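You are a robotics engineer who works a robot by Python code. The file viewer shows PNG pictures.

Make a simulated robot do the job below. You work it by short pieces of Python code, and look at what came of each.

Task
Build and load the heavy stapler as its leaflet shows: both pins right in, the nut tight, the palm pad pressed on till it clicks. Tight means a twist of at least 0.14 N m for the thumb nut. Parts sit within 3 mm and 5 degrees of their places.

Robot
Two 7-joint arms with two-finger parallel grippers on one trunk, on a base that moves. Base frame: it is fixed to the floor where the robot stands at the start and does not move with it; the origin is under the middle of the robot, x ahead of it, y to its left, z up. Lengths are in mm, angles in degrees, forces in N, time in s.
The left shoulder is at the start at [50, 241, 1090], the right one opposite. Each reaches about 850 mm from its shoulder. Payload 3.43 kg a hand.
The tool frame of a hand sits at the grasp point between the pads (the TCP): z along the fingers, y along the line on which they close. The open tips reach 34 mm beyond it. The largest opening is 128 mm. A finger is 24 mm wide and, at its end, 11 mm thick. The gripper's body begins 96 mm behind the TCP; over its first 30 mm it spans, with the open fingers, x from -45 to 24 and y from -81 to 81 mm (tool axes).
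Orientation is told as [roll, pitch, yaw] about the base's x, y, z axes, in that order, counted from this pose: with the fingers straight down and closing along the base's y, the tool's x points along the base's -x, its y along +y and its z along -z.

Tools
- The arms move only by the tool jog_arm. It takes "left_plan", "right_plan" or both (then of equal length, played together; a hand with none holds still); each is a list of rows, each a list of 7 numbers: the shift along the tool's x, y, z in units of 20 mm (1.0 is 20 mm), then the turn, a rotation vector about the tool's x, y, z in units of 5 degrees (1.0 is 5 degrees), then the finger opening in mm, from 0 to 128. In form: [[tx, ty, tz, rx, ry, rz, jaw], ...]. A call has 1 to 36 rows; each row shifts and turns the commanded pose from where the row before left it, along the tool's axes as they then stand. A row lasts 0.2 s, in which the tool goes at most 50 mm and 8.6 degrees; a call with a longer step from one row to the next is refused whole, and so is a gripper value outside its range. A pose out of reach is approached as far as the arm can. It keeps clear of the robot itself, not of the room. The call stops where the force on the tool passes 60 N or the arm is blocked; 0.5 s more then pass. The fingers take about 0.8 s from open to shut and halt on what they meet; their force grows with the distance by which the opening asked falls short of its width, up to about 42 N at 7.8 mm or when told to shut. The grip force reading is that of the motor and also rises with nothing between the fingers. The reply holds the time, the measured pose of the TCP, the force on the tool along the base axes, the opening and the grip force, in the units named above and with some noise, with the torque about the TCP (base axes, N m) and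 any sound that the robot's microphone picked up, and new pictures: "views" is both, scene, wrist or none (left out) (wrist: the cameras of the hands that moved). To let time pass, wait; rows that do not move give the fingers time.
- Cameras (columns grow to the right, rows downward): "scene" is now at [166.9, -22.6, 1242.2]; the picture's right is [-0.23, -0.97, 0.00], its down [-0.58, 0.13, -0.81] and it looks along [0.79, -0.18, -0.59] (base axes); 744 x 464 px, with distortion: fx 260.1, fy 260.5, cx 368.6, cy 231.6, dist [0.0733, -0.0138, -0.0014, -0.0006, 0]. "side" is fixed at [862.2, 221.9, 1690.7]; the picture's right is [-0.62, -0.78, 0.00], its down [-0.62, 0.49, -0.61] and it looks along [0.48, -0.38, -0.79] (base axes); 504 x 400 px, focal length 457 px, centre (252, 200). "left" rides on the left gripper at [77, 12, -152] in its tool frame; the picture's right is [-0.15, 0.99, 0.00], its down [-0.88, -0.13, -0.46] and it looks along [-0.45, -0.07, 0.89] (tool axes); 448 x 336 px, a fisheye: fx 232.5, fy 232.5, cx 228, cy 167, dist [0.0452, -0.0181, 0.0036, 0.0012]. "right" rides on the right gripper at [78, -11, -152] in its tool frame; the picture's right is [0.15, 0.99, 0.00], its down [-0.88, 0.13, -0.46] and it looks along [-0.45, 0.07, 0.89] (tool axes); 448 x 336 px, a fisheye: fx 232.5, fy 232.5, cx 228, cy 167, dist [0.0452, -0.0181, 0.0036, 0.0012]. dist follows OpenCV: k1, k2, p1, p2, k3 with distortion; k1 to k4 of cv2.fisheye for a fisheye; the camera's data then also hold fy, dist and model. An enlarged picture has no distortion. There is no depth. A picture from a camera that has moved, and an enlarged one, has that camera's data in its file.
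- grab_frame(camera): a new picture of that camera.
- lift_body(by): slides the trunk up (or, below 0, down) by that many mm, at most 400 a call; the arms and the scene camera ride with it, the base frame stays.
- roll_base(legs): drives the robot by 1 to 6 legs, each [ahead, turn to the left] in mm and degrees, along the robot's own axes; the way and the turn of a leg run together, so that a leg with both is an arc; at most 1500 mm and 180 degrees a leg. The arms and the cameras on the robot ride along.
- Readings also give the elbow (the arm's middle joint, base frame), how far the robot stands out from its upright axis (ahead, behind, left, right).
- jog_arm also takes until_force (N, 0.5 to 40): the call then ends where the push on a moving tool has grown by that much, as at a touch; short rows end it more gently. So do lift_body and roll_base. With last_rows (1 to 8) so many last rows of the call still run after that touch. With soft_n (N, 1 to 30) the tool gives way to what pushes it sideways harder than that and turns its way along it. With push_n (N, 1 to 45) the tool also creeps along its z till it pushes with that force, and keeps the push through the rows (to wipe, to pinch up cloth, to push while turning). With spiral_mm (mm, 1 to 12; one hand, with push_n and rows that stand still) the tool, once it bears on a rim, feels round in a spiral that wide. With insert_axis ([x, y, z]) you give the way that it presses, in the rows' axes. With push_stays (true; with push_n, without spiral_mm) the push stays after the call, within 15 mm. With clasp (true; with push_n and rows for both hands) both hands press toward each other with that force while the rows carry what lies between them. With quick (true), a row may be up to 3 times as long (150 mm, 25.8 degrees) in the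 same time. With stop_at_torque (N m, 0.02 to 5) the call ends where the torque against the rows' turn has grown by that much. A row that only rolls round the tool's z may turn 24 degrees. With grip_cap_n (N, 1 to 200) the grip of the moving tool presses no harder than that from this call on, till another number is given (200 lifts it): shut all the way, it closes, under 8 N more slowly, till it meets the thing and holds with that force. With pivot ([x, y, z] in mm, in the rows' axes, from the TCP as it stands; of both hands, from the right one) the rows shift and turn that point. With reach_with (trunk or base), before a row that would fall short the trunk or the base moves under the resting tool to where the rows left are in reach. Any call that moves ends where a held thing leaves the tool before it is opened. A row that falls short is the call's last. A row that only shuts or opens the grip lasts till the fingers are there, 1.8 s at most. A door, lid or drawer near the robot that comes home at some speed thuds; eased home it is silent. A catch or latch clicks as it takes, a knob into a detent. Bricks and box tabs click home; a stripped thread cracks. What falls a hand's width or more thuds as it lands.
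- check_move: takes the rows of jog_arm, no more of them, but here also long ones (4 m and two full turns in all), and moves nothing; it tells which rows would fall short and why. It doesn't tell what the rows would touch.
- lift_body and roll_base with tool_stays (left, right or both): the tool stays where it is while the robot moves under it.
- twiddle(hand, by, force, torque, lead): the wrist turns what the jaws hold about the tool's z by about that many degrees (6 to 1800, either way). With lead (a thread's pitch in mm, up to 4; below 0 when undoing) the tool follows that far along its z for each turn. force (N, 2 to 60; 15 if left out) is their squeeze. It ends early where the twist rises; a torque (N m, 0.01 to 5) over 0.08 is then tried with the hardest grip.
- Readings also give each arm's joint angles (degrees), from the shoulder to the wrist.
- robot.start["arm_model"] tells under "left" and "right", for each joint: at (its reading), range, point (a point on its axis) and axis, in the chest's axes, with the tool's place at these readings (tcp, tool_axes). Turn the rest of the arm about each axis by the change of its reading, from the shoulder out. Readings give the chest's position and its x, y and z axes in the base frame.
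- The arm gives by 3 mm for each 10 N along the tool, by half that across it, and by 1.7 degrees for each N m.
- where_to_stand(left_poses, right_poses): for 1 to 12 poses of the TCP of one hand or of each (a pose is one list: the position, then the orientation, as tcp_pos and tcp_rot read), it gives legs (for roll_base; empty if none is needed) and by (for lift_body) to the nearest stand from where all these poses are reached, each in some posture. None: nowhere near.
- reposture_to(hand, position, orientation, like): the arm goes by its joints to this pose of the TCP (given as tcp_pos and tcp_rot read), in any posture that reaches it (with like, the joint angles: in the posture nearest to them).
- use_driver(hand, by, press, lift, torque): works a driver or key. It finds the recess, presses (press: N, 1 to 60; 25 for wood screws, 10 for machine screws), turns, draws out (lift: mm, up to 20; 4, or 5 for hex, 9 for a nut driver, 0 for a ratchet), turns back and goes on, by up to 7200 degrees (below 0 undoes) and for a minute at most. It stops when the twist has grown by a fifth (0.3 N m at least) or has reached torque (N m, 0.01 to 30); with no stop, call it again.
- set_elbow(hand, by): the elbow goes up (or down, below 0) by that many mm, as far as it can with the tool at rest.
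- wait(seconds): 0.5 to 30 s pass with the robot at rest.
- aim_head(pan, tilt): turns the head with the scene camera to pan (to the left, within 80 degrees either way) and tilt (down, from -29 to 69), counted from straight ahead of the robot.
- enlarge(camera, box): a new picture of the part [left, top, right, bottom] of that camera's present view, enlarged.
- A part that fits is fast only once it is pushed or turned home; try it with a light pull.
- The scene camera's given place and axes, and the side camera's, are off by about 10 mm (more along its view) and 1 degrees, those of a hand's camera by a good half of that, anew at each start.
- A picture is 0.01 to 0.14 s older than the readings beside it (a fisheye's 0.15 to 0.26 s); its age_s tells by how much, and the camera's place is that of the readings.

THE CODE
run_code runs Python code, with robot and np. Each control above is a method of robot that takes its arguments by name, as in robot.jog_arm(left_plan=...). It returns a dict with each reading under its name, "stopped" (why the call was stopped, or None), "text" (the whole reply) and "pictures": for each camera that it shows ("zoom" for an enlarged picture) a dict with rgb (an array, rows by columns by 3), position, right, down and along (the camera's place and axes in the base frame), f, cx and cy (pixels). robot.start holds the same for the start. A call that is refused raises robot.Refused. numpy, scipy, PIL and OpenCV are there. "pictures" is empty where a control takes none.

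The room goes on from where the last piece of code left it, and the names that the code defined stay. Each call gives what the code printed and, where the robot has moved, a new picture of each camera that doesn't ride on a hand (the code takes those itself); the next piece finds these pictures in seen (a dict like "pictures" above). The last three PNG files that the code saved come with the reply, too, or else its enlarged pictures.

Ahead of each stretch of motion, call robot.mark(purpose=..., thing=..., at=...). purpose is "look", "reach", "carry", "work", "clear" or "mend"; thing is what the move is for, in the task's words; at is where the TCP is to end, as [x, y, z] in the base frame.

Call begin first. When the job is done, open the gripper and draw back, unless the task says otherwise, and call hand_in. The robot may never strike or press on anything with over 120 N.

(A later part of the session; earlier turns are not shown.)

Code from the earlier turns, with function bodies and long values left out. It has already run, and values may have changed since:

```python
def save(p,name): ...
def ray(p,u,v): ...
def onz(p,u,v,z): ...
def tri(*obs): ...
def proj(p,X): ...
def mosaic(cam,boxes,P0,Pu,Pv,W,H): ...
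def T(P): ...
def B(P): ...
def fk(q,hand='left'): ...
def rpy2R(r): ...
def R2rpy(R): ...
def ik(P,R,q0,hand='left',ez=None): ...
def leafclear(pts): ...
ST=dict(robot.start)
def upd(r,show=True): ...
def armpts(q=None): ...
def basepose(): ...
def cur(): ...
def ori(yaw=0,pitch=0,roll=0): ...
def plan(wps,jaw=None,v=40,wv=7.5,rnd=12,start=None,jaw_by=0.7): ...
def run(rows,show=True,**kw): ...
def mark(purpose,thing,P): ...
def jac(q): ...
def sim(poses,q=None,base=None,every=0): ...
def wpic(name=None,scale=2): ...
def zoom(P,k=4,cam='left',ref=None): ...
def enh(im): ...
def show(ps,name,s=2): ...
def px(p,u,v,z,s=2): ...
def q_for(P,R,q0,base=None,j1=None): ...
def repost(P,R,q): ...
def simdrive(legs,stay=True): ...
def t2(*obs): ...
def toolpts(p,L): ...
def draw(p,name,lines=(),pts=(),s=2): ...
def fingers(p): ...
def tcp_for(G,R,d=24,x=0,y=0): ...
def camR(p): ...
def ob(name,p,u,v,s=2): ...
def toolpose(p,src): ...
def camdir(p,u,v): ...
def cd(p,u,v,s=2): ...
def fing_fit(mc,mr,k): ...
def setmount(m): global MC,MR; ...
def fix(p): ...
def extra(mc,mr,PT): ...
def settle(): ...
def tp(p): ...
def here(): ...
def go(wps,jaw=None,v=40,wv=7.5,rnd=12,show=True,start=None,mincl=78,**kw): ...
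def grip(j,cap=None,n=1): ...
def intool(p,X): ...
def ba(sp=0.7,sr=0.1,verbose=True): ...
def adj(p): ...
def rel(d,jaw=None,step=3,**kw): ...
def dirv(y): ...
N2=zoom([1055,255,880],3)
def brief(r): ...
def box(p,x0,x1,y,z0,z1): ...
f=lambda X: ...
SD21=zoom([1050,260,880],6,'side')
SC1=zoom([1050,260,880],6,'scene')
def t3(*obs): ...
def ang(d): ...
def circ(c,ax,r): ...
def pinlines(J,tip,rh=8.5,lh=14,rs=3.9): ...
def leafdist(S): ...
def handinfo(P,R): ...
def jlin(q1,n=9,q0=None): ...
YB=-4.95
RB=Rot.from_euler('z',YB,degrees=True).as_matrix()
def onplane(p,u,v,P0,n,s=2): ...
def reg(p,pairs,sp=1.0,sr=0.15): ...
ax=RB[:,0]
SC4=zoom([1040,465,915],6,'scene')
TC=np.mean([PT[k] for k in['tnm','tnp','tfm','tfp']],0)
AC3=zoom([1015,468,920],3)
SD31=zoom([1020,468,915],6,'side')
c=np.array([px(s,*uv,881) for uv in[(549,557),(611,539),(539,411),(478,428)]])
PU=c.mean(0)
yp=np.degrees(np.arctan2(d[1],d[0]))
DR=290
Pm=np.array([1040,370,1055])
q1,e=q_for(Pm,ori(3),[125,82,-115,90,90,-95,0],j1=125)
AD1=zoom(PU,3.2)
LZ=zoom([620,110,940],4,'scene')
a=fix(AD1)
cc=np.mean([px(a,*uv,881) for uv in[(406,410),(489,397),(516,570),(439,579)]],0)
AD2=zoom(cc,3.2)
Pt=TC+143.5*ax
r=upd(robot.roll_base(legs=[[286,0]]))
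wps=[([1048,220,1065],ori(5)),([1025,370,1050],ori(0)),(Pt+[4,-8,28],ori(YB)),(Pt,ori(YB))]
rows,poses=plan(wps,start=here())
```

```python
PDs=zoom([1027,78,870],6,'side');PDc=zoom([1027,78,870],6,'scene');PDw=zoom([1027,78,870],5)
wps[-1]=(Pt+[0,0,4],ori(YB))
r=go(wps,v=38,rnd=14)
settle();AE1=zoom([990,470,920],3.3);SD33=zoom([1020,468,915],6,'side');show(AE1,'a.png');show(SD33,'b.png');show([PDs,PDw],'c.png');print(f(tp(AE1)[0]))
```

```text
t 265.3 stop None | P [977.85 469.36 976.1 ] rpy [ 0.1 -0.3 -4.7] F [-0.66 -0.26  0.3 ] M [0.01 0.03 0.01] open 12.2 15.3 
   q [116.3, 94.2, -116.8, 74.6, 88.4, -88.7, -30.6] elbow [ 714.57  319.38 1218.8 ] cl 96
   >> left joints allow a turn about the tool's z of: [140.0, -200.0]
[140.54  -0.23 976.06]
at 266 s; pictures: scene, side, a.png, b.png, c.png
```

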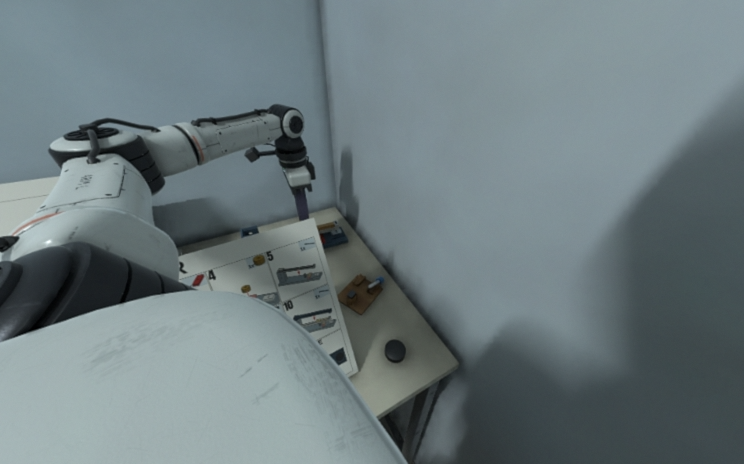

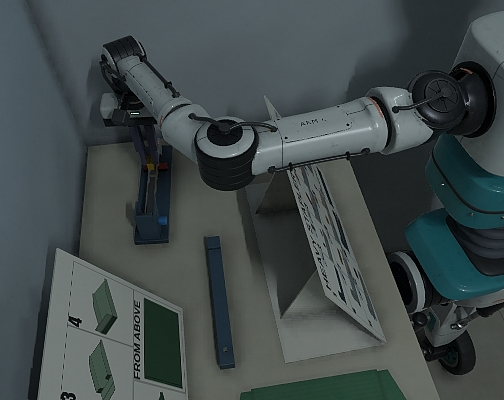

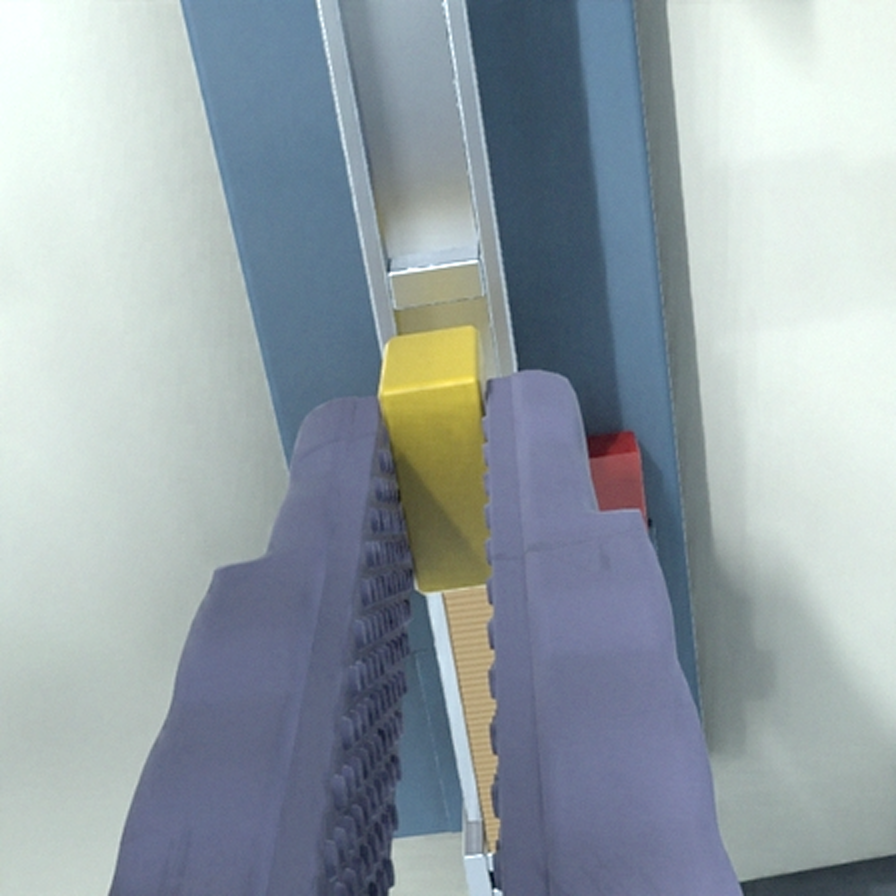

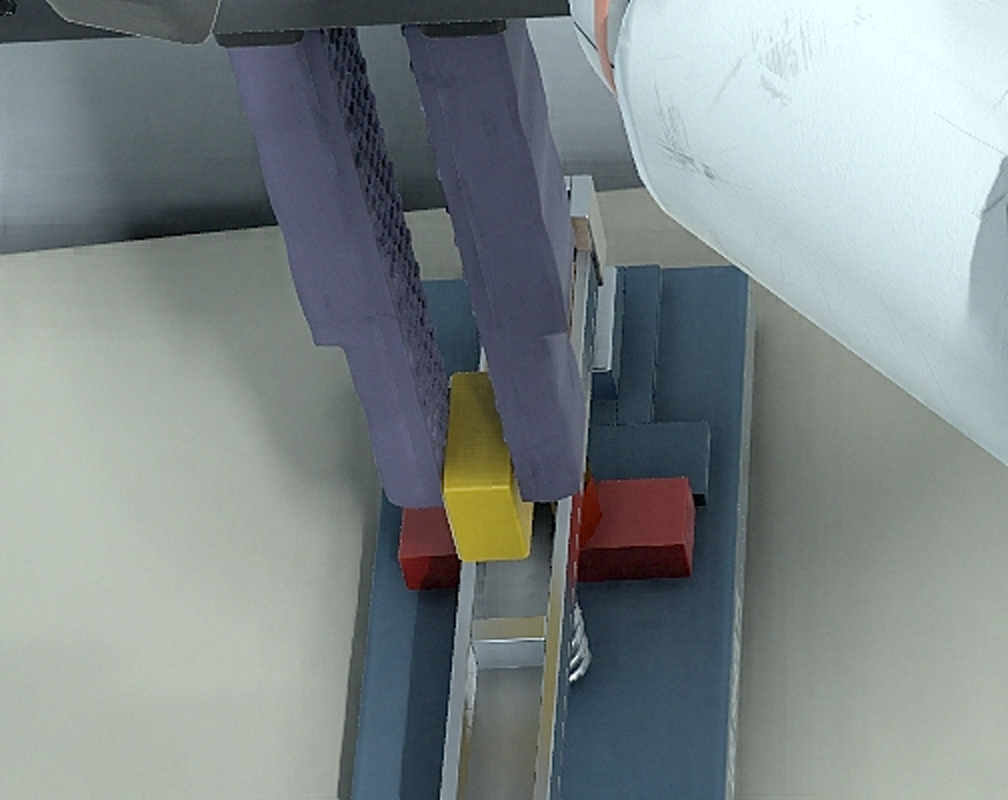

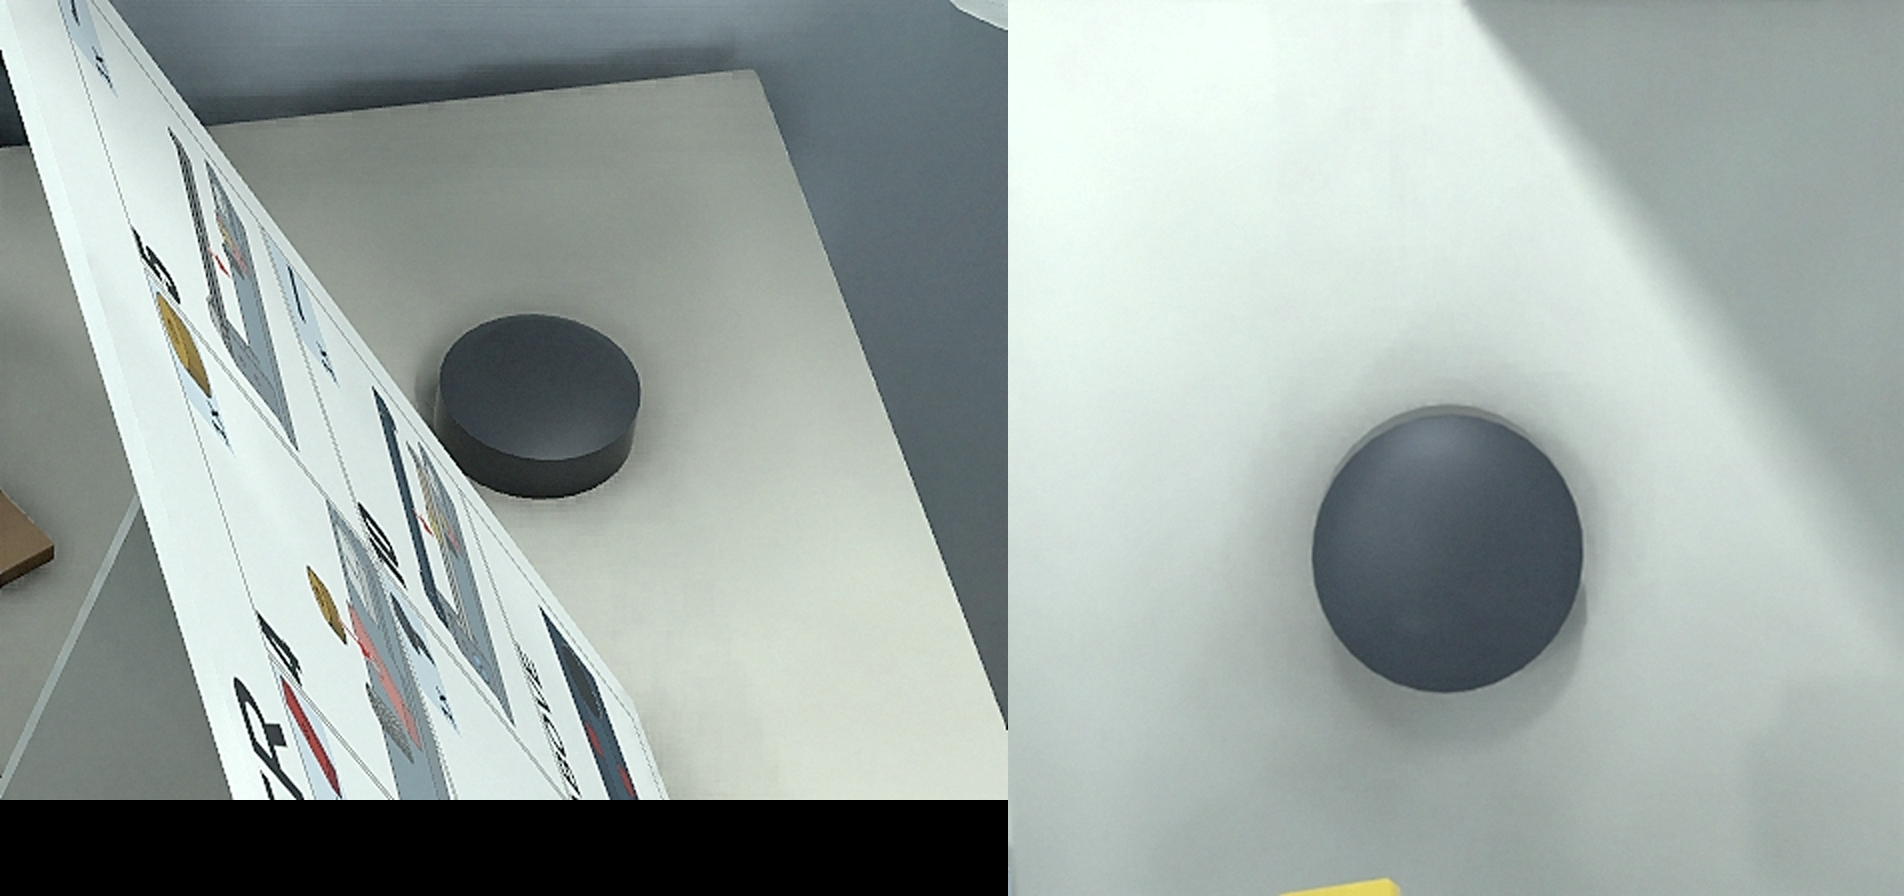

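```python
for n,L in {'r2':[(AC3,327,411)],'r1':[(AC3,343,492)],'r4':[(AC3,592,371),(AE1,640,450)],'r3':[(AC3,600,454)],
 'c1':[(AE1,389,274),(SD33,545,637),(AC3,370,172)],'c2':[(AE1,480,261),(SD33,470,642),(AC3,446,159)],'c3':[(AE1,396,310),(SD33,546,616),(AC3,376,206)],'c4':[(AE1,486,296),(SD33,472,620),(AC3,451,193)],
 't1':[(AC3,409,399),(SD31,545,457)],'t2':[(AC3,481,387),(SD31,478,460)],'u1':[(AE1,380,394),(SD33,513,486)],'u2':[(AE1,479,381),(SD33,443,489)],'u3':[(AE1,387,339),(SD33,529,558)],'u4':[(AE1,476,325),(SD33,460,561)],
 'm1':[(AC3,449,764),(SD33,592,176)],'m2':[(AC3,554,750),(SD31,481,180)],'m3':[(AC3,548,699),(SD31,477,222)]}.items():
    for o in L: ob(n,*o)
PT=ba(verbose=False);TC=np.mean([PT[k] for k in['tnm','tnp','tfm','tfp']],0)
for k in 'c1 c2 c3 c4 t1 t2 u1 u2 u3 u4 m1 m2 m3'.split(): print(k,f(PT[k]))
a=adj(AE1);print(f(tp(a)[0]),'front',f(px(a,418,592,PT['u1'][2])))
```

```text
cost 228.5 n 323 mount [0.6  3.13 3.27 0.88 0.3  0.85] sd [0.34 0.27 1.13 0.06 0.06 0.06]
bad [('pA', 12, 2.7), ('pA', 7, 2.8), ('d2', 12, 2.9), ('ledm', 14, 2.6), ('tfm', 19, 2.6), ('tfp', 19, 2.9), ('r1', 20, 3.4), ('tnp', 20, 3.3), ('tfp', 20, 2.6)]
c1 [122.22  -6.97 915.43]
c2 [122.29   6.56 915.38]
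c3 [127.87  -6.94 915.09]
c4 [127.81   6.59 915.18]
t1 [160.09  -6.43 924.12]
t2 [160.06   6.6  924.08]
u1 [126.41  -7.15 953.02]
u2 [126.51   5.43 953.18]
u3 [125.86  -7.03 933.85]
u4 [125.5    5.4  934.52]
m1 [236.57 -11.58 923.26]
m2 [236.37  10.37 923.71]
m3 [224.52  10.58 923.69]
[140.78  -1.23 976.83] front [155.24  -7.09 953.02]
at 266 s; pictures: none, as the robot has not moved
```

```python
r=run(rel(RB@[3.7,0.5,-5],step=3)+rel([0,0,-26],step=2),until_force=3)
upd(robot.wait(seconds=0.5));print(f(here()[0]))
AE2=zoom([990,470,920],3.3);SD34=zoom([1020,468,915],6,'side');show(AE2,'a.png');show(SD34,'b.png')
```

```text
t 269.4 stop stopped in row 15 (left hand): the force on the tool changed by as much as was asked; the commanded pose now lies on the row's line, as far along as the tool got | P [981.29 471.2  950.9 ] rpy [ 0.1 -0.2 -4.7] F [ 0.11 -0.4   0.7 ] M [ 0.03  0.02 -0.01] open 12.2 15.1 
   q [113.0, 92.9, -119.4, 73.4, 90.8, -83.2, -30.7] elbow [ 721.24  321.2  1219.6 ] cl 97
   >> left joints allow a turn about the tool's z of: [140.0, -200.0]
   >> stopped in row 15 (left hand): the force on the tool changed by as much as was asked; the commanded pose now lies on the row's line, as far along as the tool got
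t 269.9 stop None | P [981.29 471.2  950.9 ] rpy [ 0.1 -0.3 -4.7] F [-1.07 -0.14  1.3 ] M [ 0.01 -0.05 -0.03] open 12.2 14.8 
   q [113.0, 92.9, -119.4, 73.4, 90.8, -83.2, -30.7] elbow [ 721.24  321.2  1219.6 ] cl 97
   >> left_mean force: [-0.38, -0.11, 0.02]
   >> right_mean force: [-0.27, 0.25, -0.32]
[146.59   0.15 950.88]
at 270 s; pictures: scene, side, a.png, b.png
```

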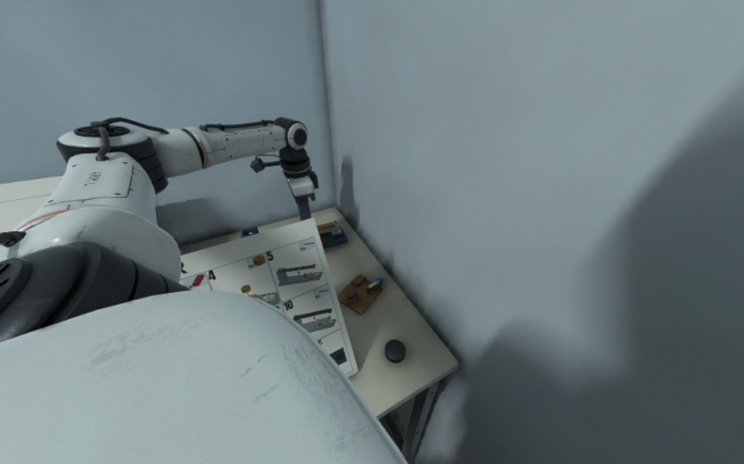

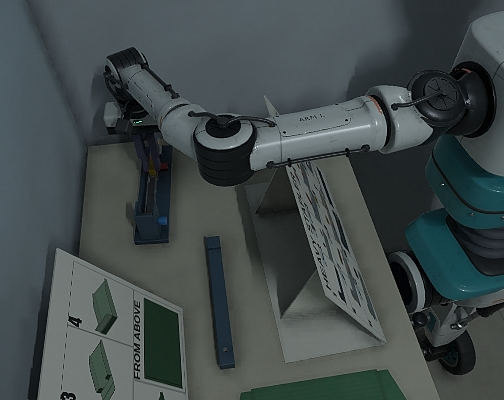

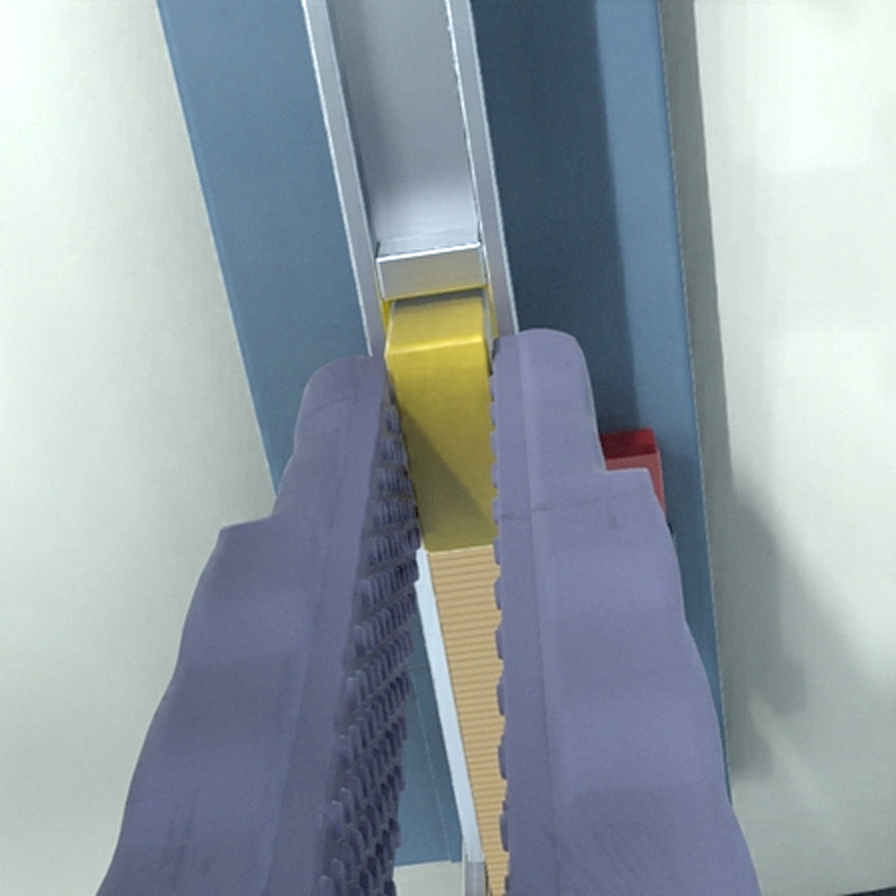

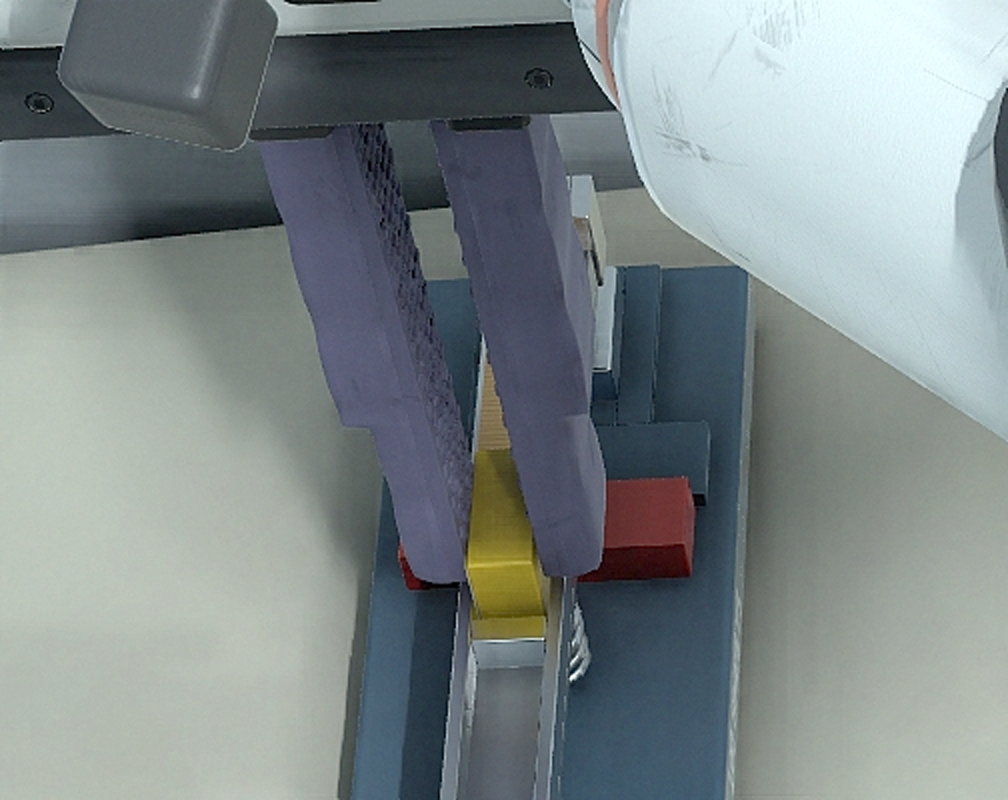

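```python
mark('clear','yellow pusher',[985,462,1000])
grip(32)
r=go([([985,465,1000],ori(-8))],v=25)
settle();AF1=zoom([1010,468,920],3);LS=zoom([942,200,1080],5,'side');LW=zoom([945,120,930],1.6);show(AF1,'a.png');show(LS,'b.png');show(LW,'c.png')
```

```text
t 270.4 stop None | P [980.95 469.97 949.2 ] rpy [ 0.1 -0.3 -4.7] F [-0.98 -0.1  -0.1 ] M [-0.02 -0.06  0.03] open 32.0 0.0 
   q [113.0, 93.0, -119.3, 73.4, 90.8, -83.3, -30.7] elbow [ 721.24  321.2  1219.6 ] cl 97
   >> left_mean force: [0.24, -0.1, -0.16]
   >> right_mean force: [-0.22, 0.04, -0.02]
   >> left joints allow a turn about the tool's z of: [140.0, -200.0]
t 271.7 stop None | P [ 986.44  464.12 1001.1 ] rpy [-0.1  0.  -8.1] F [-0.42 -0.47  0.4 ] M [ 0.01 -0.    0.01] open 32.0 0.1 
   q [115.7, 92.8, -112.4, 74.8, 88.1, -92.9, -32.8] elbow [ 722.89  319.49 1223.5 ] cl 99
   >> left joints allow a turn about the tool's z of: [140.0, -200.0]
at 272 s; pictures: scene, side, a.png, b.png, c.png
```

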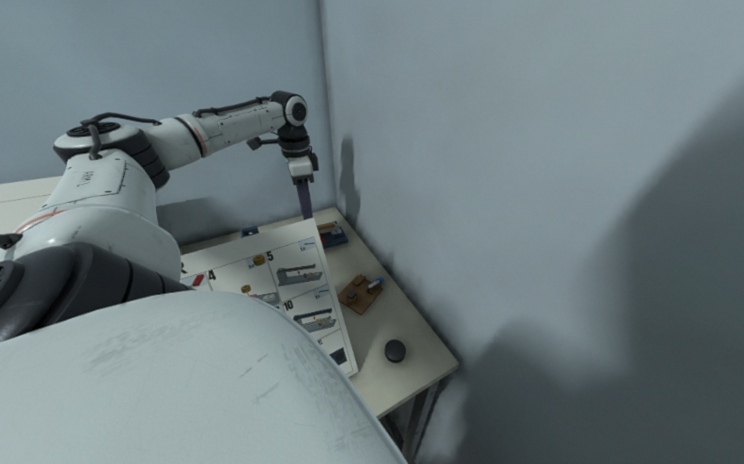

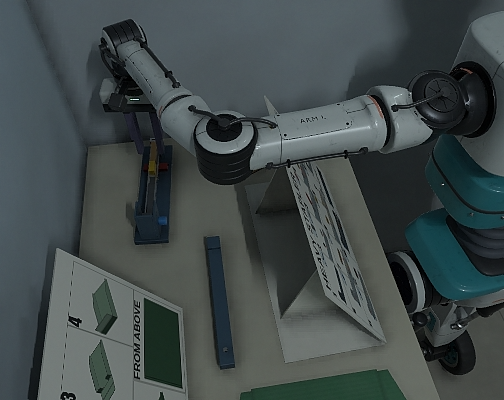

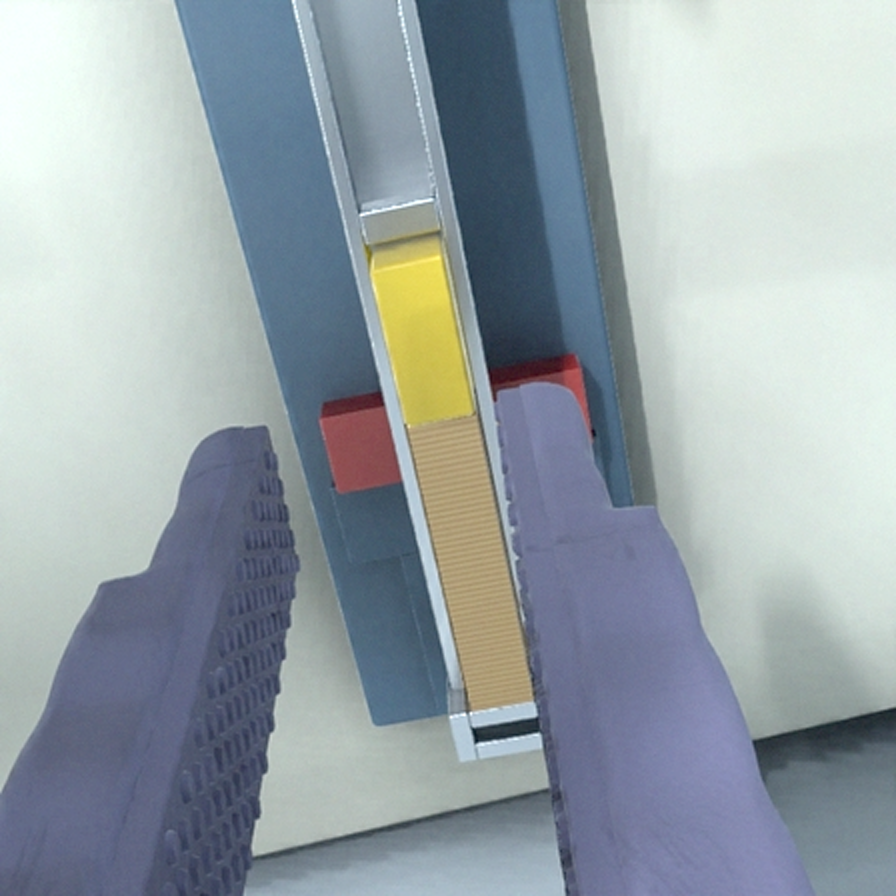

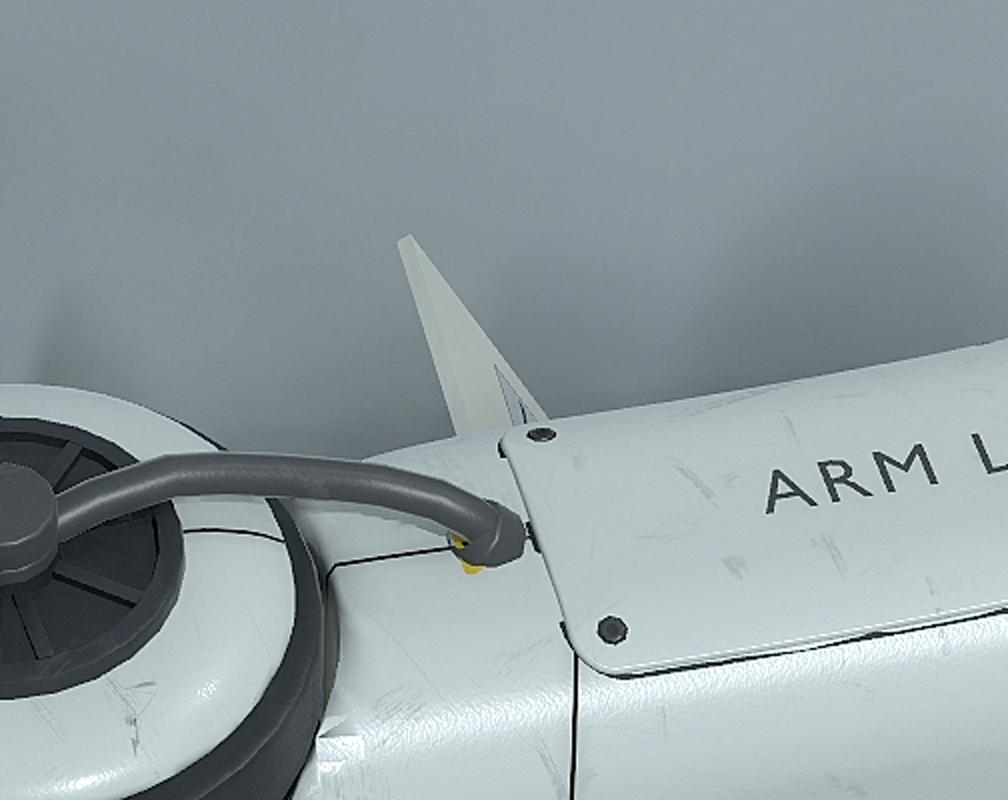

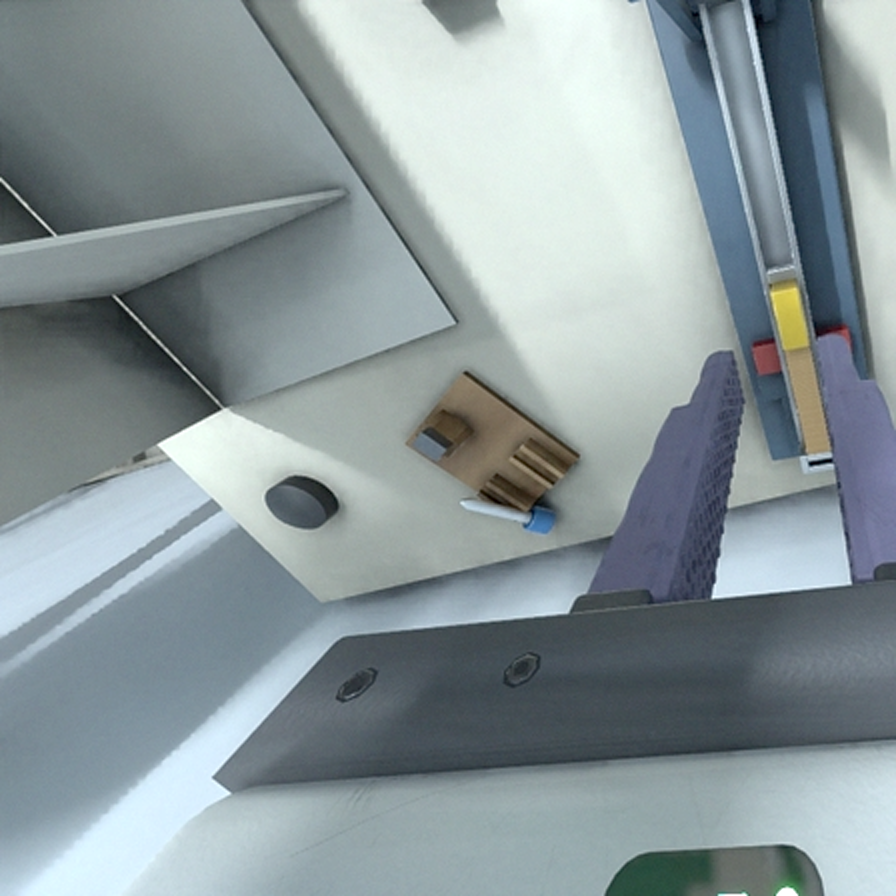

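```python
X,e=tri((adj(LS),411/2-.25,234/2-.25),(adj(SC4),417.5/1.5-.5,282.5/1.5-.5));TRn=T(X);w=fix(LW);BRn=px(w,226,407,864);print(TRn,e,BRn,px(w,456,323,864))
TR=B(TRn);e1=np.array([np.cos(np.radians(1.8)),np.sin(np.radians(1.8)),0]);TL=B(TRn-422*e1);BL=B(BRn-422*e1)
def boxpts(x0,x1,y0,y1,z0,z1,st=8):
    g=np.stack(np.meshgrid(*[np.linspace(a,b,max(2,int(abs(b-a)/st)+1)) for a,b in[(x0,x1),(y0,y1),(z0,z1)]]),-1).reshape(-1,3);return g
HB=np.vstack([boxpts(-24,24,-66,66,-96,-135),boxpts(-46,-24,-22,22,-105,-145),boxpts(70,108,-6,30,-145,-180),boxpts(-12,12,-30,30,34,-96,12),[[43*np.cos(t),43*np.sin(t),z] for t in np.arange(0,6.28,.2) for z in range(-140,-270,-10)]])
DC=np.mean([PT[k] for k in['d1','d2','d3','d4']],0);print(DC)
SL=TC+RB@[230.4,-0.6,0];SL[2]=923.6
for yaw,yp2 in[(-64,YB),(-154,YB-90)]:
  for pit in(-15,-8,0,8):
    R=ori(yaw,pit);P=DC-[0,0,3.5]-R@[0,0,30];q,e=q_for(P,R,[120,88,-140,113,85,-70,-40],j1=122)
    R2=ori(yp2,pit);P2_=SL+[0,0,4.5]-R2@[0,0,30]
    print(yaw,pit,handinfo(P,R),q.round(),round(leafclear(armpts(q))),'| place',handinfo(P2_,R2))
```

```text
[ 942.17  224.8  1129.81] [1.6, 1.6] [945.33  75.31 864.  ] [940.47 264.72 864.  ]
[1003.95  223.6   893.88]
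-64 -15 umax 1059 wmax 379 zmin 883 leaf 22 [ 122.  103. -133.  116.   92.  -74.  -57.] 65 | place umax 1082 wmax 534 zmin 921 leaf 192
-64 -8 umax 1066 wmax 359 zmin 885 leaf 9 [ 122.   98. -134.  119.   86.  -76.  -49.] 49 | place umax 1095 wmax 533 zmin 922 leaf 195
-64 0 umax 1074 wmax 334 zmin 886 leaf 7 [ 122.   92. -136.  121.   82.  -78.  -40.] 43 | place umax 1114 wmax 531 zmin 924 leaf 202
-64 8 umax 1084 wmax 311 zmin 885 leaf 7 [ 122.   83. -139.  122.   79.  -80.  -31.] 49 | place umax 1149 wmax 529 zmin 922 leaf 212
-154 -15 umax 1160 wmax 312 zmin 883 leaf 67 [ 122.   77. -142.  105.  102.  -79. -139.] 81 | place umax 1138 wmax 622 zmin 921 leaf 259
-154 -8 umax 1139 wmax 303 zmin 885 leaf 47 [ 122.   84. -138.  113.   92.  -79. -134.] 63 | place umax 1136 wmax 599 zmin 922 leaf 242
-154 0 umax 1114 wmax 293 zmin 886 leaf 19 [ 122.   92. -136.  121.   82.  -78. -130.] 43 | place umax 1134 wmax 571 zmin 924 leaf 219
-154 8 umax 1091 wmax 286 zmin 885 leaf 2 [ 122.   99. -136.  129.   71.  -77. -127.] 30 | place umax 1133 wmax 546 zmin 922 leaf 198
at 272 s; pictures: none, as the robot has not moved
```

```python
s=adj(SD21)
print([px(s,733,565,z).round(1) for z in(884,886,888)],PT['d1'])
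print(t3((SC1,536,711),(SD21,738,574)),t3((SC1,600,739),(SD21,797,547)),t3((N2,268,351),(SC1,669,672)))
Rd=ori(-64,-16);Pd=np.array([DC[0],DC[1],889.2])-Rd@[0,0,34];print(Pd,handinfo(Pd,Rd))
Pp=Pd+[0,6,45]
for j1 in(-25,-10,5):
    q,e=q_for(Pp,Rd,[j1,115,-20,113,105,-55,-50],j1=j1);print(q.round(),e,armpts(q)[3].round(),leafclear(armpts(q)),handinfo(Pp,Rd))
    sim(plan([(Pd,Rd)],start=(Pp,Rd))[1],q)
q1,e=q_for(Pp,Rd,[0,115,-20,113,105,-55,-50],j1=0);jlin(q1)
```

```text
[array([995.4, 225.2, 884. ]), array([993.6, 225.5, 886. ]), array([991.8, 225.8, 888. ])] [993.08 225.81 893.83]
(array([990.12, 225.04, 886.96]), [0.1, 0.1]) (array([997.4 , 212.49, 886.42]), [1.1, 1.1]) (array([1017.87,  222.65,  884.77]), [0.1, 0.1])
[999.84 232.02 921.88] umax 1058 wmax 383 zmin 886 leaf 26
[ -16.  138.  -33.  116.  164.  -33. -103.] 0.10859472916420228 [ 806.  238. 1436.] 98.62951115228579 umax 1058 wmax 389 zmin 931 leaf 11
2 [1000.  232.  922.] [ -24.  133.  -30.  115.  162.  -27. -103.] err 0.0 el [ 825.  257. 1409.] cl 74 min 74
[-10. 131. -32. 116. 148. -37. -90.] 0.00031792172577852336 [ 775.  259. 1417.] 98.65108824492296 umax 1058 wmax 389 zmin 931 leaf 11
2 [1000.  232.  922.] [-19. 127. -29. 115. 145. -30. -89.] err 0.0 el [ 796.  275. 1393.] cl 74 min 74
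[  5. 118. -34. 116. 126. -48. -72.] 0.00012498882611086342 [ 725.  291. 1364.] 98.66312888149575 umax 1058 wmax 389 zmin 931 leaf 11
2 [1000.  232.  922.] [ -2. 113. -33. 115. 119. -43. -69.] err 0.0 el [ 739.  305. 1339.] cl 74 min 74
[ 988.  465. 1001.] [-0. -0. -8.] [ 723.  322. 1222.] 95 umax 1036 wmax 534 zmin 966 leaf 178
[985. 441. 977.] [ -2.  -4. -15.] [ 703.  320. 1221.] 94 umax 1029 wmax 519 zmin 941 leaf 161
[979. 421. 966.] [ -3.  -8. -21.] [ 683.  316. 1229.] 99 umax 1018 wmax 505 zmin 929 leaf 144
[974. 403. 965.] [ -3. -11. -26.] [ 668.  311. 1247.] 111 umax 1010 wmax 499 zmin 928 leaf 128
[973. 384. 971.] [ -1. -13. -33.] [ 660.  306. 1272.] 127 umax 1011 wmax 490 zmin 934 leaf 112
[977. 360. 978.] [  1. -14. -40.] [ 662.  300. 1302.] 146 umax 1018 wmax 476 zmin 942 leaf 91
[986. 329. 982.] [  2. -15. -47.] [ 676.  295. 1333.] 164 umax 1031 wmax 456 zmin 945 leaf 66
[995. 288. 978.] [  2. -15. -56.] [ 702.  289. 1361.] 134 umax 1046 wmax 427 zmin 942 leaf 37
[1001.  236.  966.] [ -0. -16. -64.] [ 739.  283. 1381.] 99 umax 1059 wmax 387 zmin 930 leaf 10
at 272 s; pictures: none, as the robot has not moved
```

```python
import inspect
print(HB.min(0),HB.max(0),len(HB))
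s0=robot.grab_frame(camera='side')['pictures']['side'];c0=robot.grab_frame(camera='scene')['pictures']['scene'];l0=robot.grab_frame(camera='left')['pictures']['left']
show([s0,l0],'a.png');show(c0,'b.png')
```

```text
[ -46.  -66. -260.] [108.  66.  34.] 1442
at 272 s; pictures: a.png, b.png
```

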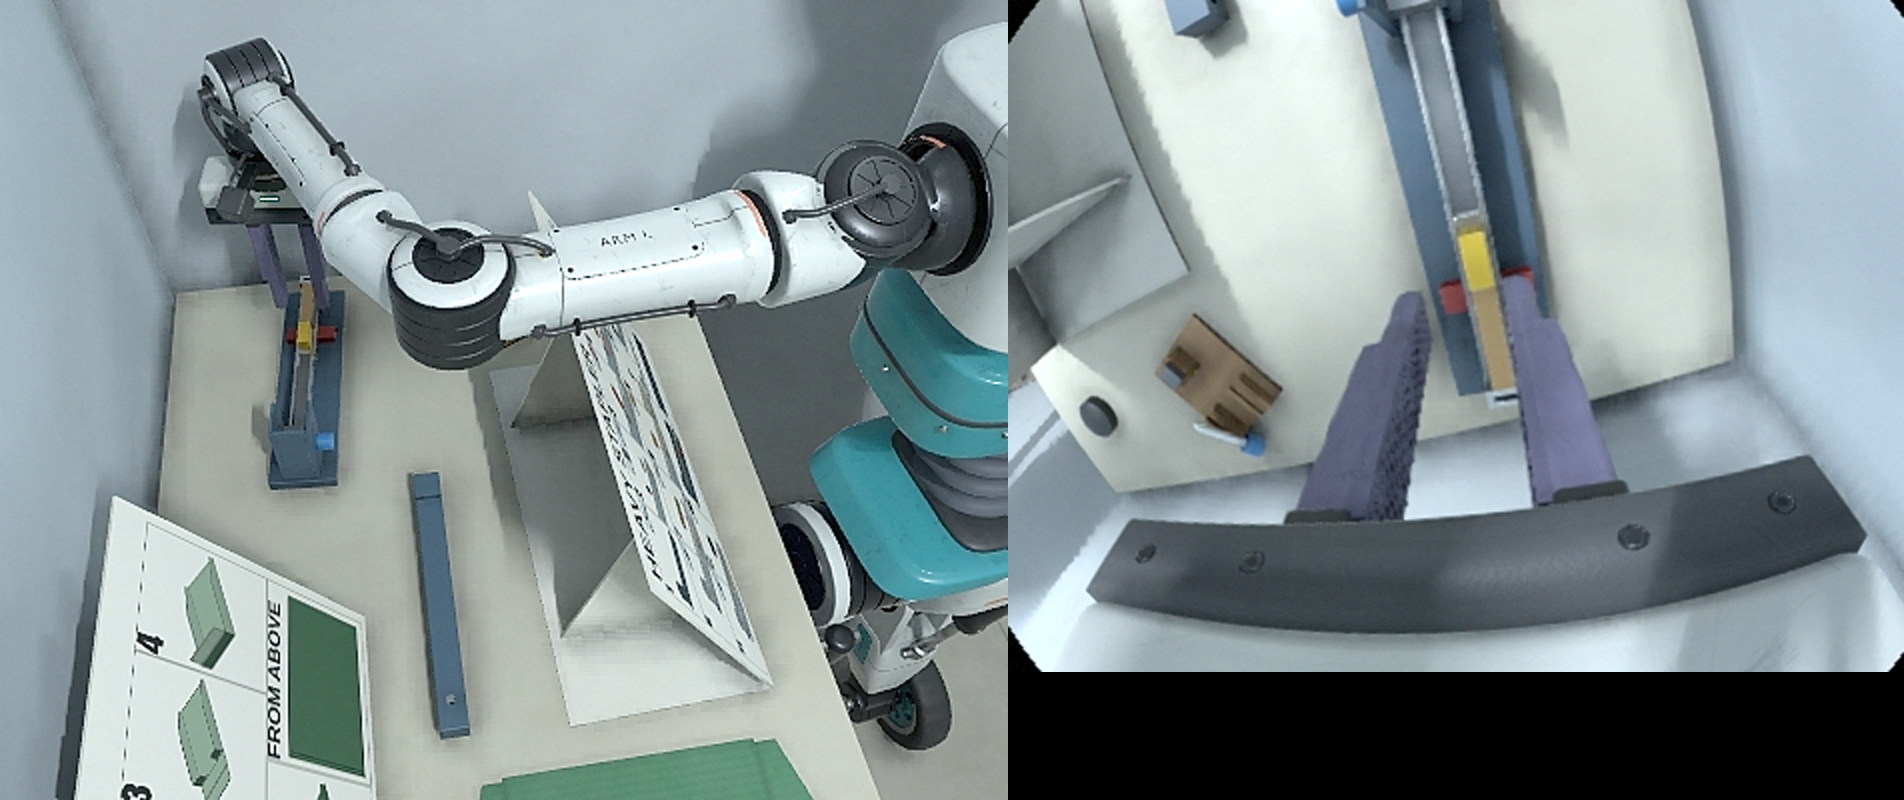

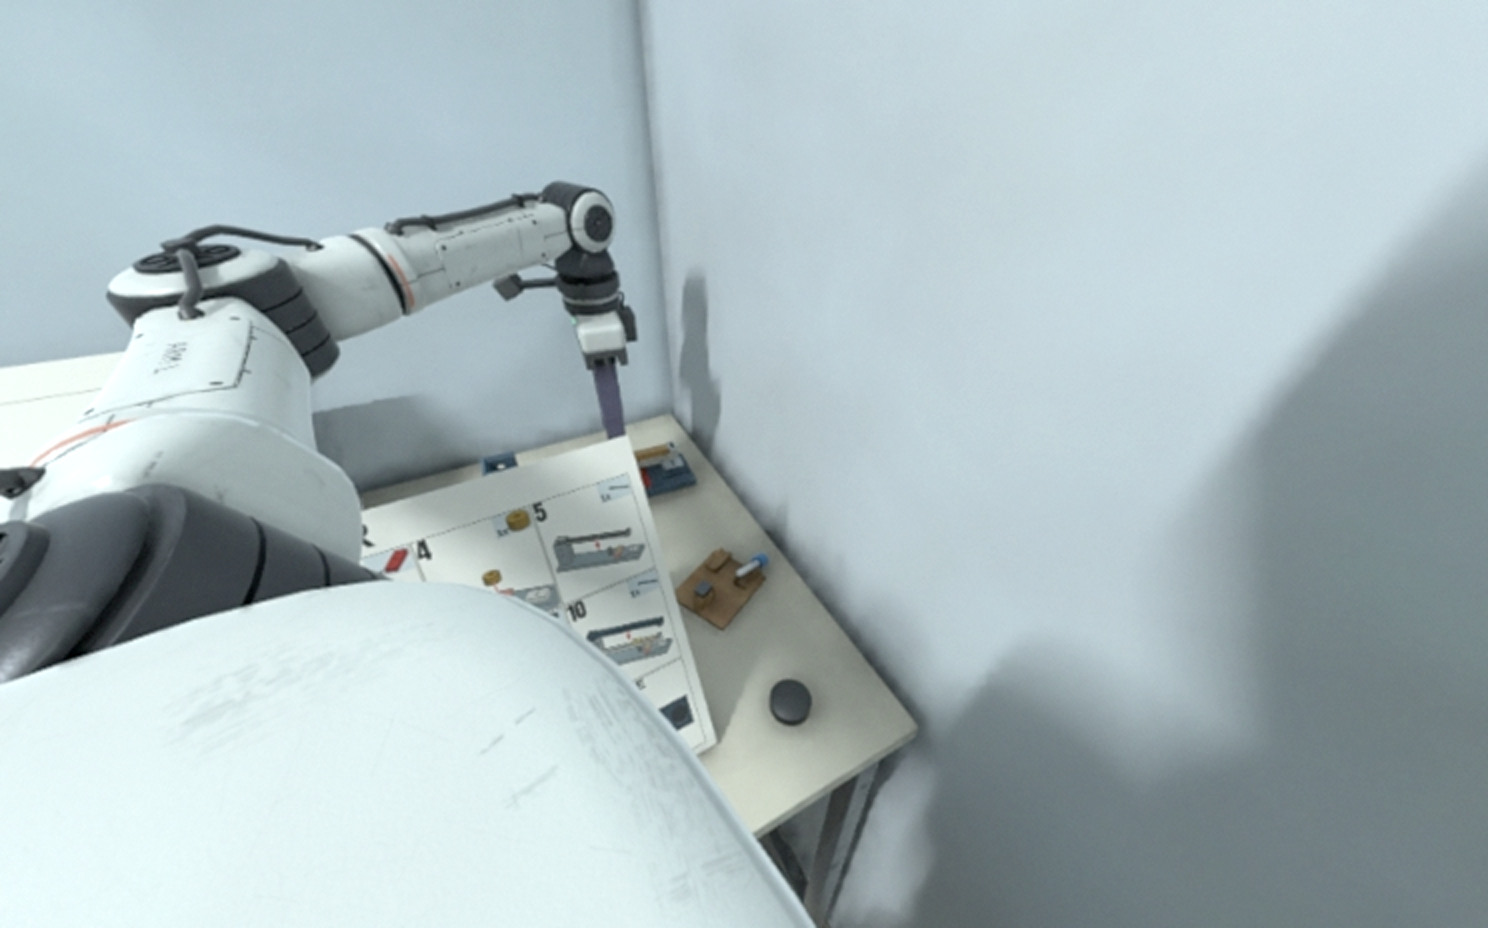

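```python
print(Pd,DC,R2rpy(Rd))
for d in ([0,0,0],[0,0,25],[8,20,35],[10,25,35],[5,30,40],[12,30,40],[0,35,40]):
    P=Pd+d;q,e=q_for(P,Rd,[0,122,-33,116,132,-44,-77],j1=0);print(d,handinfo(P,Rd),q.round(),round(e,2),round(leafclear(armpts(q))))
for pit in(-20,-24):
    R=ori(-64,pit);P=np.r_[DC[:2],889.2]-R[:,2]*34
    for d in ([0,0,0],[0,0,25]):
        q,e=q_for(P+d,R,[0,122,-33,116,132,-44,-77],j1=0);print(pit,d,(P+d).round(1),handinfo(P+d,R),q.round(),round(e,2),round(leafclear(armpts(q))))
print({k:PT[k].round(1) for k in ('d1','d2','d3','d4')})
zs=np.unique(HB[:,2]);print([(z,HB[HB[:,2]==z][:,:2].min(0).tolist(),HB[HB[:,2]==z][:,:2].max(0).tolist()) for z in zs[::3]])
```

```text
[999.84 232.02 921.88] [1003.95  223.6   893.88] [  0. -16. -64.]
[0, 0, 0] umax 1058 wmax 383 zmin 886 leaf 26 [ -0. 112. -34. 115. 118. -44. -68.] 0.0 73
[0, 0, 25] umax 1058 wmax 383 zmin 911 leaf 15 [ -0. 117. -33. 116. 125. -44. -72.] 0.0 83
[8, 20, 35] umax 1066 wmax 403 zmin 921 leaf 28 [ -0. 117. -32. 112. 128. -47. -76.] 0.0 106
[10, 25, 35] umax 1068 wmax 408 zmin 921 leaf 32 [ -0. 116. -31. 111. 128. -48. -76.] 0.0 111
[5, 30, 40] umax 1063 wmax 413 zmin 926 leaf 34 [ -0. 119. -33. 110. 131. -47. -79.] 0.0 116
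[12, 30, 40] umax 1070 wmax 413 zmin 926 leaf 34 [ -0. 117. -31. 109. 129. -49. -77.] 0.0 118
[0, 35, 40] umax 1058 wmax 418 zmin 926 leaf 38 [  0. 120. -35. 110. 133. -47. -82.] 0.0 118
-20 [0, 0, 0] [998.8 234.1 921.1] umax 1054 wmax 394 zmin 885 leaf 36 [ -0. 113. -37. 113. 127. -42. -78.] 0.0 84
-20 [0, 0, 25] [998.8 234.1 946.1] umax 1054 wmax 394 zmin 910 leaf 26 [  0. 118. -36. 114. 134. -42. -82.] 0.0 91
-24 [0, 0, 0] [997.9 236.  920.3] umax 1050 wmax 404 zmin 884 leaf 48 [  0. 113. -39. 111. 136. -41. -88.] 0.0 96
-24 [0, 0, 25] [997.9 236.  945.3] umax 1050 wmax 404 zmin 909 leaf 36 [  0. 118. -39. 112. 142. -42. -91.] 0.0 101
{'d1': array([993.1, 225.8, 893.8]), 'd2': array([1008.9,  233.6,  893.9]), 'd3': array([1014.8,  221.5,  894. ]), 'd4': array([999. , 213.5, 893.8])}
[(np.float64(-260.0), [-42.92667535917438, -42.83507817994114], [43.0, 42.98166493078472]), (np.float64(-230.0), [-42.92667535917438, -42.83507817994114], [43.0, 42.98166493078472]), (np.float64(-200.0), [-42.92667535917438, -42.83507817994114], [43.0, 42.98166493078472]), (np.float64(-171.25), [70.0, -6.0], [108.0, 30.0]), (np.float64(-160.0), [-42.92667535917438, -42.83507817994114], [43.0, 42.98166493078472]), (np.float64(-145.0), [-46.0, -22.0], [108.0, 30.0]), (np.float64(-135.0), [-24.0, -66.0], [24.0, 66.0]), (np.float64(-121.0), [-46.0, -22.0], [-24.0, 22.0]), (np.float64(-105.75), [-24.0, -66.0], [24.0, 66.0]), (np.float64(-83.0), [-12.0, -30.0], [12.0, 30.0]), (np.float64(-44.0), [-12.0, -30.0], [12.0, 30.0]), (np.float64(-5.0), [-12.0, -30.0], [12.0, 30.0]), (np.float64(34.0), [-12.0, -30.0], [12.0, 30.0])]
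at 272 s; pictures: none, as the robot has not moved
```

```python
Rd=ori(-64,-18);Pd=np.r_[DC[:2],889.5]-Rd[:,2]*34
Pp=Pd+[4,22,34];qp,e=q_for(Pp,Rd,[0,122,-33,116,132,-44,-77],j1=0);print(Pd,Pp,qp,e)
jlin(qp,13)
```

```text
[999.34 233.04 921.84] [1003.34  255.04  955.84] [  0.   118.18 -34.49 110.85 133.27 -45.54 -81.77] 1.632932701496197e-05
[ 988.  465. 1001.] [-0. -0. -8.] [ 723.  322. 1222.] 95 umax 1036 wmax 534 zmin 966 leaf 178
[987. 449. 983.] [ -2.  -3. -13.] [ 712.  321. 1220.] 94 umax 1033 wmax 525 zmin 948 leaf 168
[984. 435. 971.] [ -3.  -5. -17.] [ 699.  319. 1222.] 95 umax 1027 wmax 516 zmin 935 leaf 156
[981. 422. 964.] [ -4.  -8. -21.] [ 688.  317. 1228.] 99 umax 1021 wmax 509 zmin 927 leaf 146
[978. 409. 961.] [ -4. -10. -25.] [ 678.  314. 1238.] 105 umax 1015 wmax 506 zmin 924 leaf 137
[976. 397. 961.] [ -3. -12. -30.] [ 671.  312. 1251.] 114 umax 1014 wmax 502 zmin 924 leaf 127
[975. 385. 963.] [ -2. -13. -34.] [ 667.  309. 1267.] 124 umax 1015 wmax 497 zmin 926 leaf 118
[977. 371. 966.] [ -1. -15. -38.] [ 667.  306. 1284.] 135 umax 1019 wmax 490 zmin 930 leaf 107
[981. 354. 969.] [ -0. -15. -43.] [ 672.  303. 1303.] 146 umax 1025 wmax 481 zmin 933 leaf 94
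[987. 335. 970.] [  0. -16. -48.] [ 681.  300. 1321.] 157 umax 1033 wmax 468 zmin 934 leaf 80
[994. 312. 968.] [  1. -16. -53.] [ 695.  297. 1338.] 153 umax 1043 wmax 452 zmin 932 leaf 65
[1000.  285.  963.] [  1. -17. -59.] [ 714.  295. 1353.] 133 umax 1053 wmax 433 zmin 927 leaf 49
[1005.  253.  955.] [  0. -18. -64.] [ 737.  292. 1364.] 110 umax 1061 wmax 408 zmin 919 leaf 34
at 272 s; pictures: none, as the robot has not moved
```

```python
rows,poses=plan([((992,420,1005),ori(-17,-3))],start=here());q1=sim(poses);jlin(qp,9,q0=q1)
```

```text
2 [ 992.  420. 1005.] [ 117.   98. -111.   88.   88.  -93.  -33.] err 0.0 el [ 699.  320. 1212.] cl 89 min 89
[ 994.  418. 1004.] [  0.  -3. -17.] [ 701.  319. 1211.] 87 umax 1039 wmax 490 zmin 969 leaf 134
[987. 400. 986.] [ -2.  -6. -23.] [ 684.  316. 1216.] 91 umax 1029 wmax 483 zmin 949 leaf 119
[980. 384. 976.] [ -3. -10. -28.] [ 669.  312. 1229.] 99 umax 1021 wmax 483 zmin 939 leaf 109
[975. 370. 973.] [ -3. -12. -33.] [ 659.  308. 1249.] 112 umax 1016 wmax 481 zmin 935 leaf 101
[973. 356. 974.] [ -2. -14. -38.] [ 656.  305. 1273.] 128 umax 1016 wmax 477 zmin 937 leaf 92
[977. 340. 976.] [ -1. -15. -44.] [ 662.  301. 1300.] 145 umax 1022 wmax 469 zmin 939 leaf 80
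[984. 318. 975.] [  0. -16. -51.] [ 678.  298. 1327.] 160 umax 1033 wmax 456 zmin 939 leaf 65
[995. 290. 969.] [  1. -17. -57.] [ 703.  295. 1349.] 138 umax 1047 wmax 436 zmin 932 leaf 49
[1005.  253.  955.] [  0. -18. -64.] [ 737.  292. 1364.] 110 umax 1061 wmax 408 zmin 919 leaf 34
at 272 s; pictures: none, as the robot has not moved
```

```python
mark('reach','driver',Pd)
go([((992,420,1005),ori(-17,-3))],jaw=30)
r=repost(Pp,Rd,qp);settle()
w=wpic();D1=zoom(DC,3,ref=w);print(tp(w)[0],R2rpy(tp(w)[1]))
draw(fix(D1),'a.png',lines=[np.array([PT[k] for k in('d1','d2','d3','d4','d1')])]+fingers(fix(D1)));show(w,'b.png')
```

```text
t 273.3 stop None | P [ 992.37  420.13 1002.8 ] rpy [  0.3  -3.1 -17.1] F [-0.31 -0.06 -0.8 ] M [-0.03  0.02  0.02] open 29.4 0.1 
   q [115.5, 97.6, -109.8, 87.2, 88.0, -92.5, -33.7] elbow [ 697.89  320.63 1211.1 ] cl 88
   >> left joints allow a turn about the tool's z of: [130.0, -200.0]
t 277.6 stop None | P [1003.84  255.89  956.8 ] rpy [ -0.2 -17.9 -63.9] F [ 0.15 -0.26 -0.4 ] M [0.02 0.   0.03] open 29.4 0.1 
   q [1.4, 117.3, -34.8, 110.3, 132.0, -47.1, -80.9] elbow [ 731.77  292.23 1361.3 ] cl 113
[1002.4   254.94  956.03] [ -0.16 -18.02 -63.88]
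at 278 s; pictures: scene, side, a.png, b.png
```

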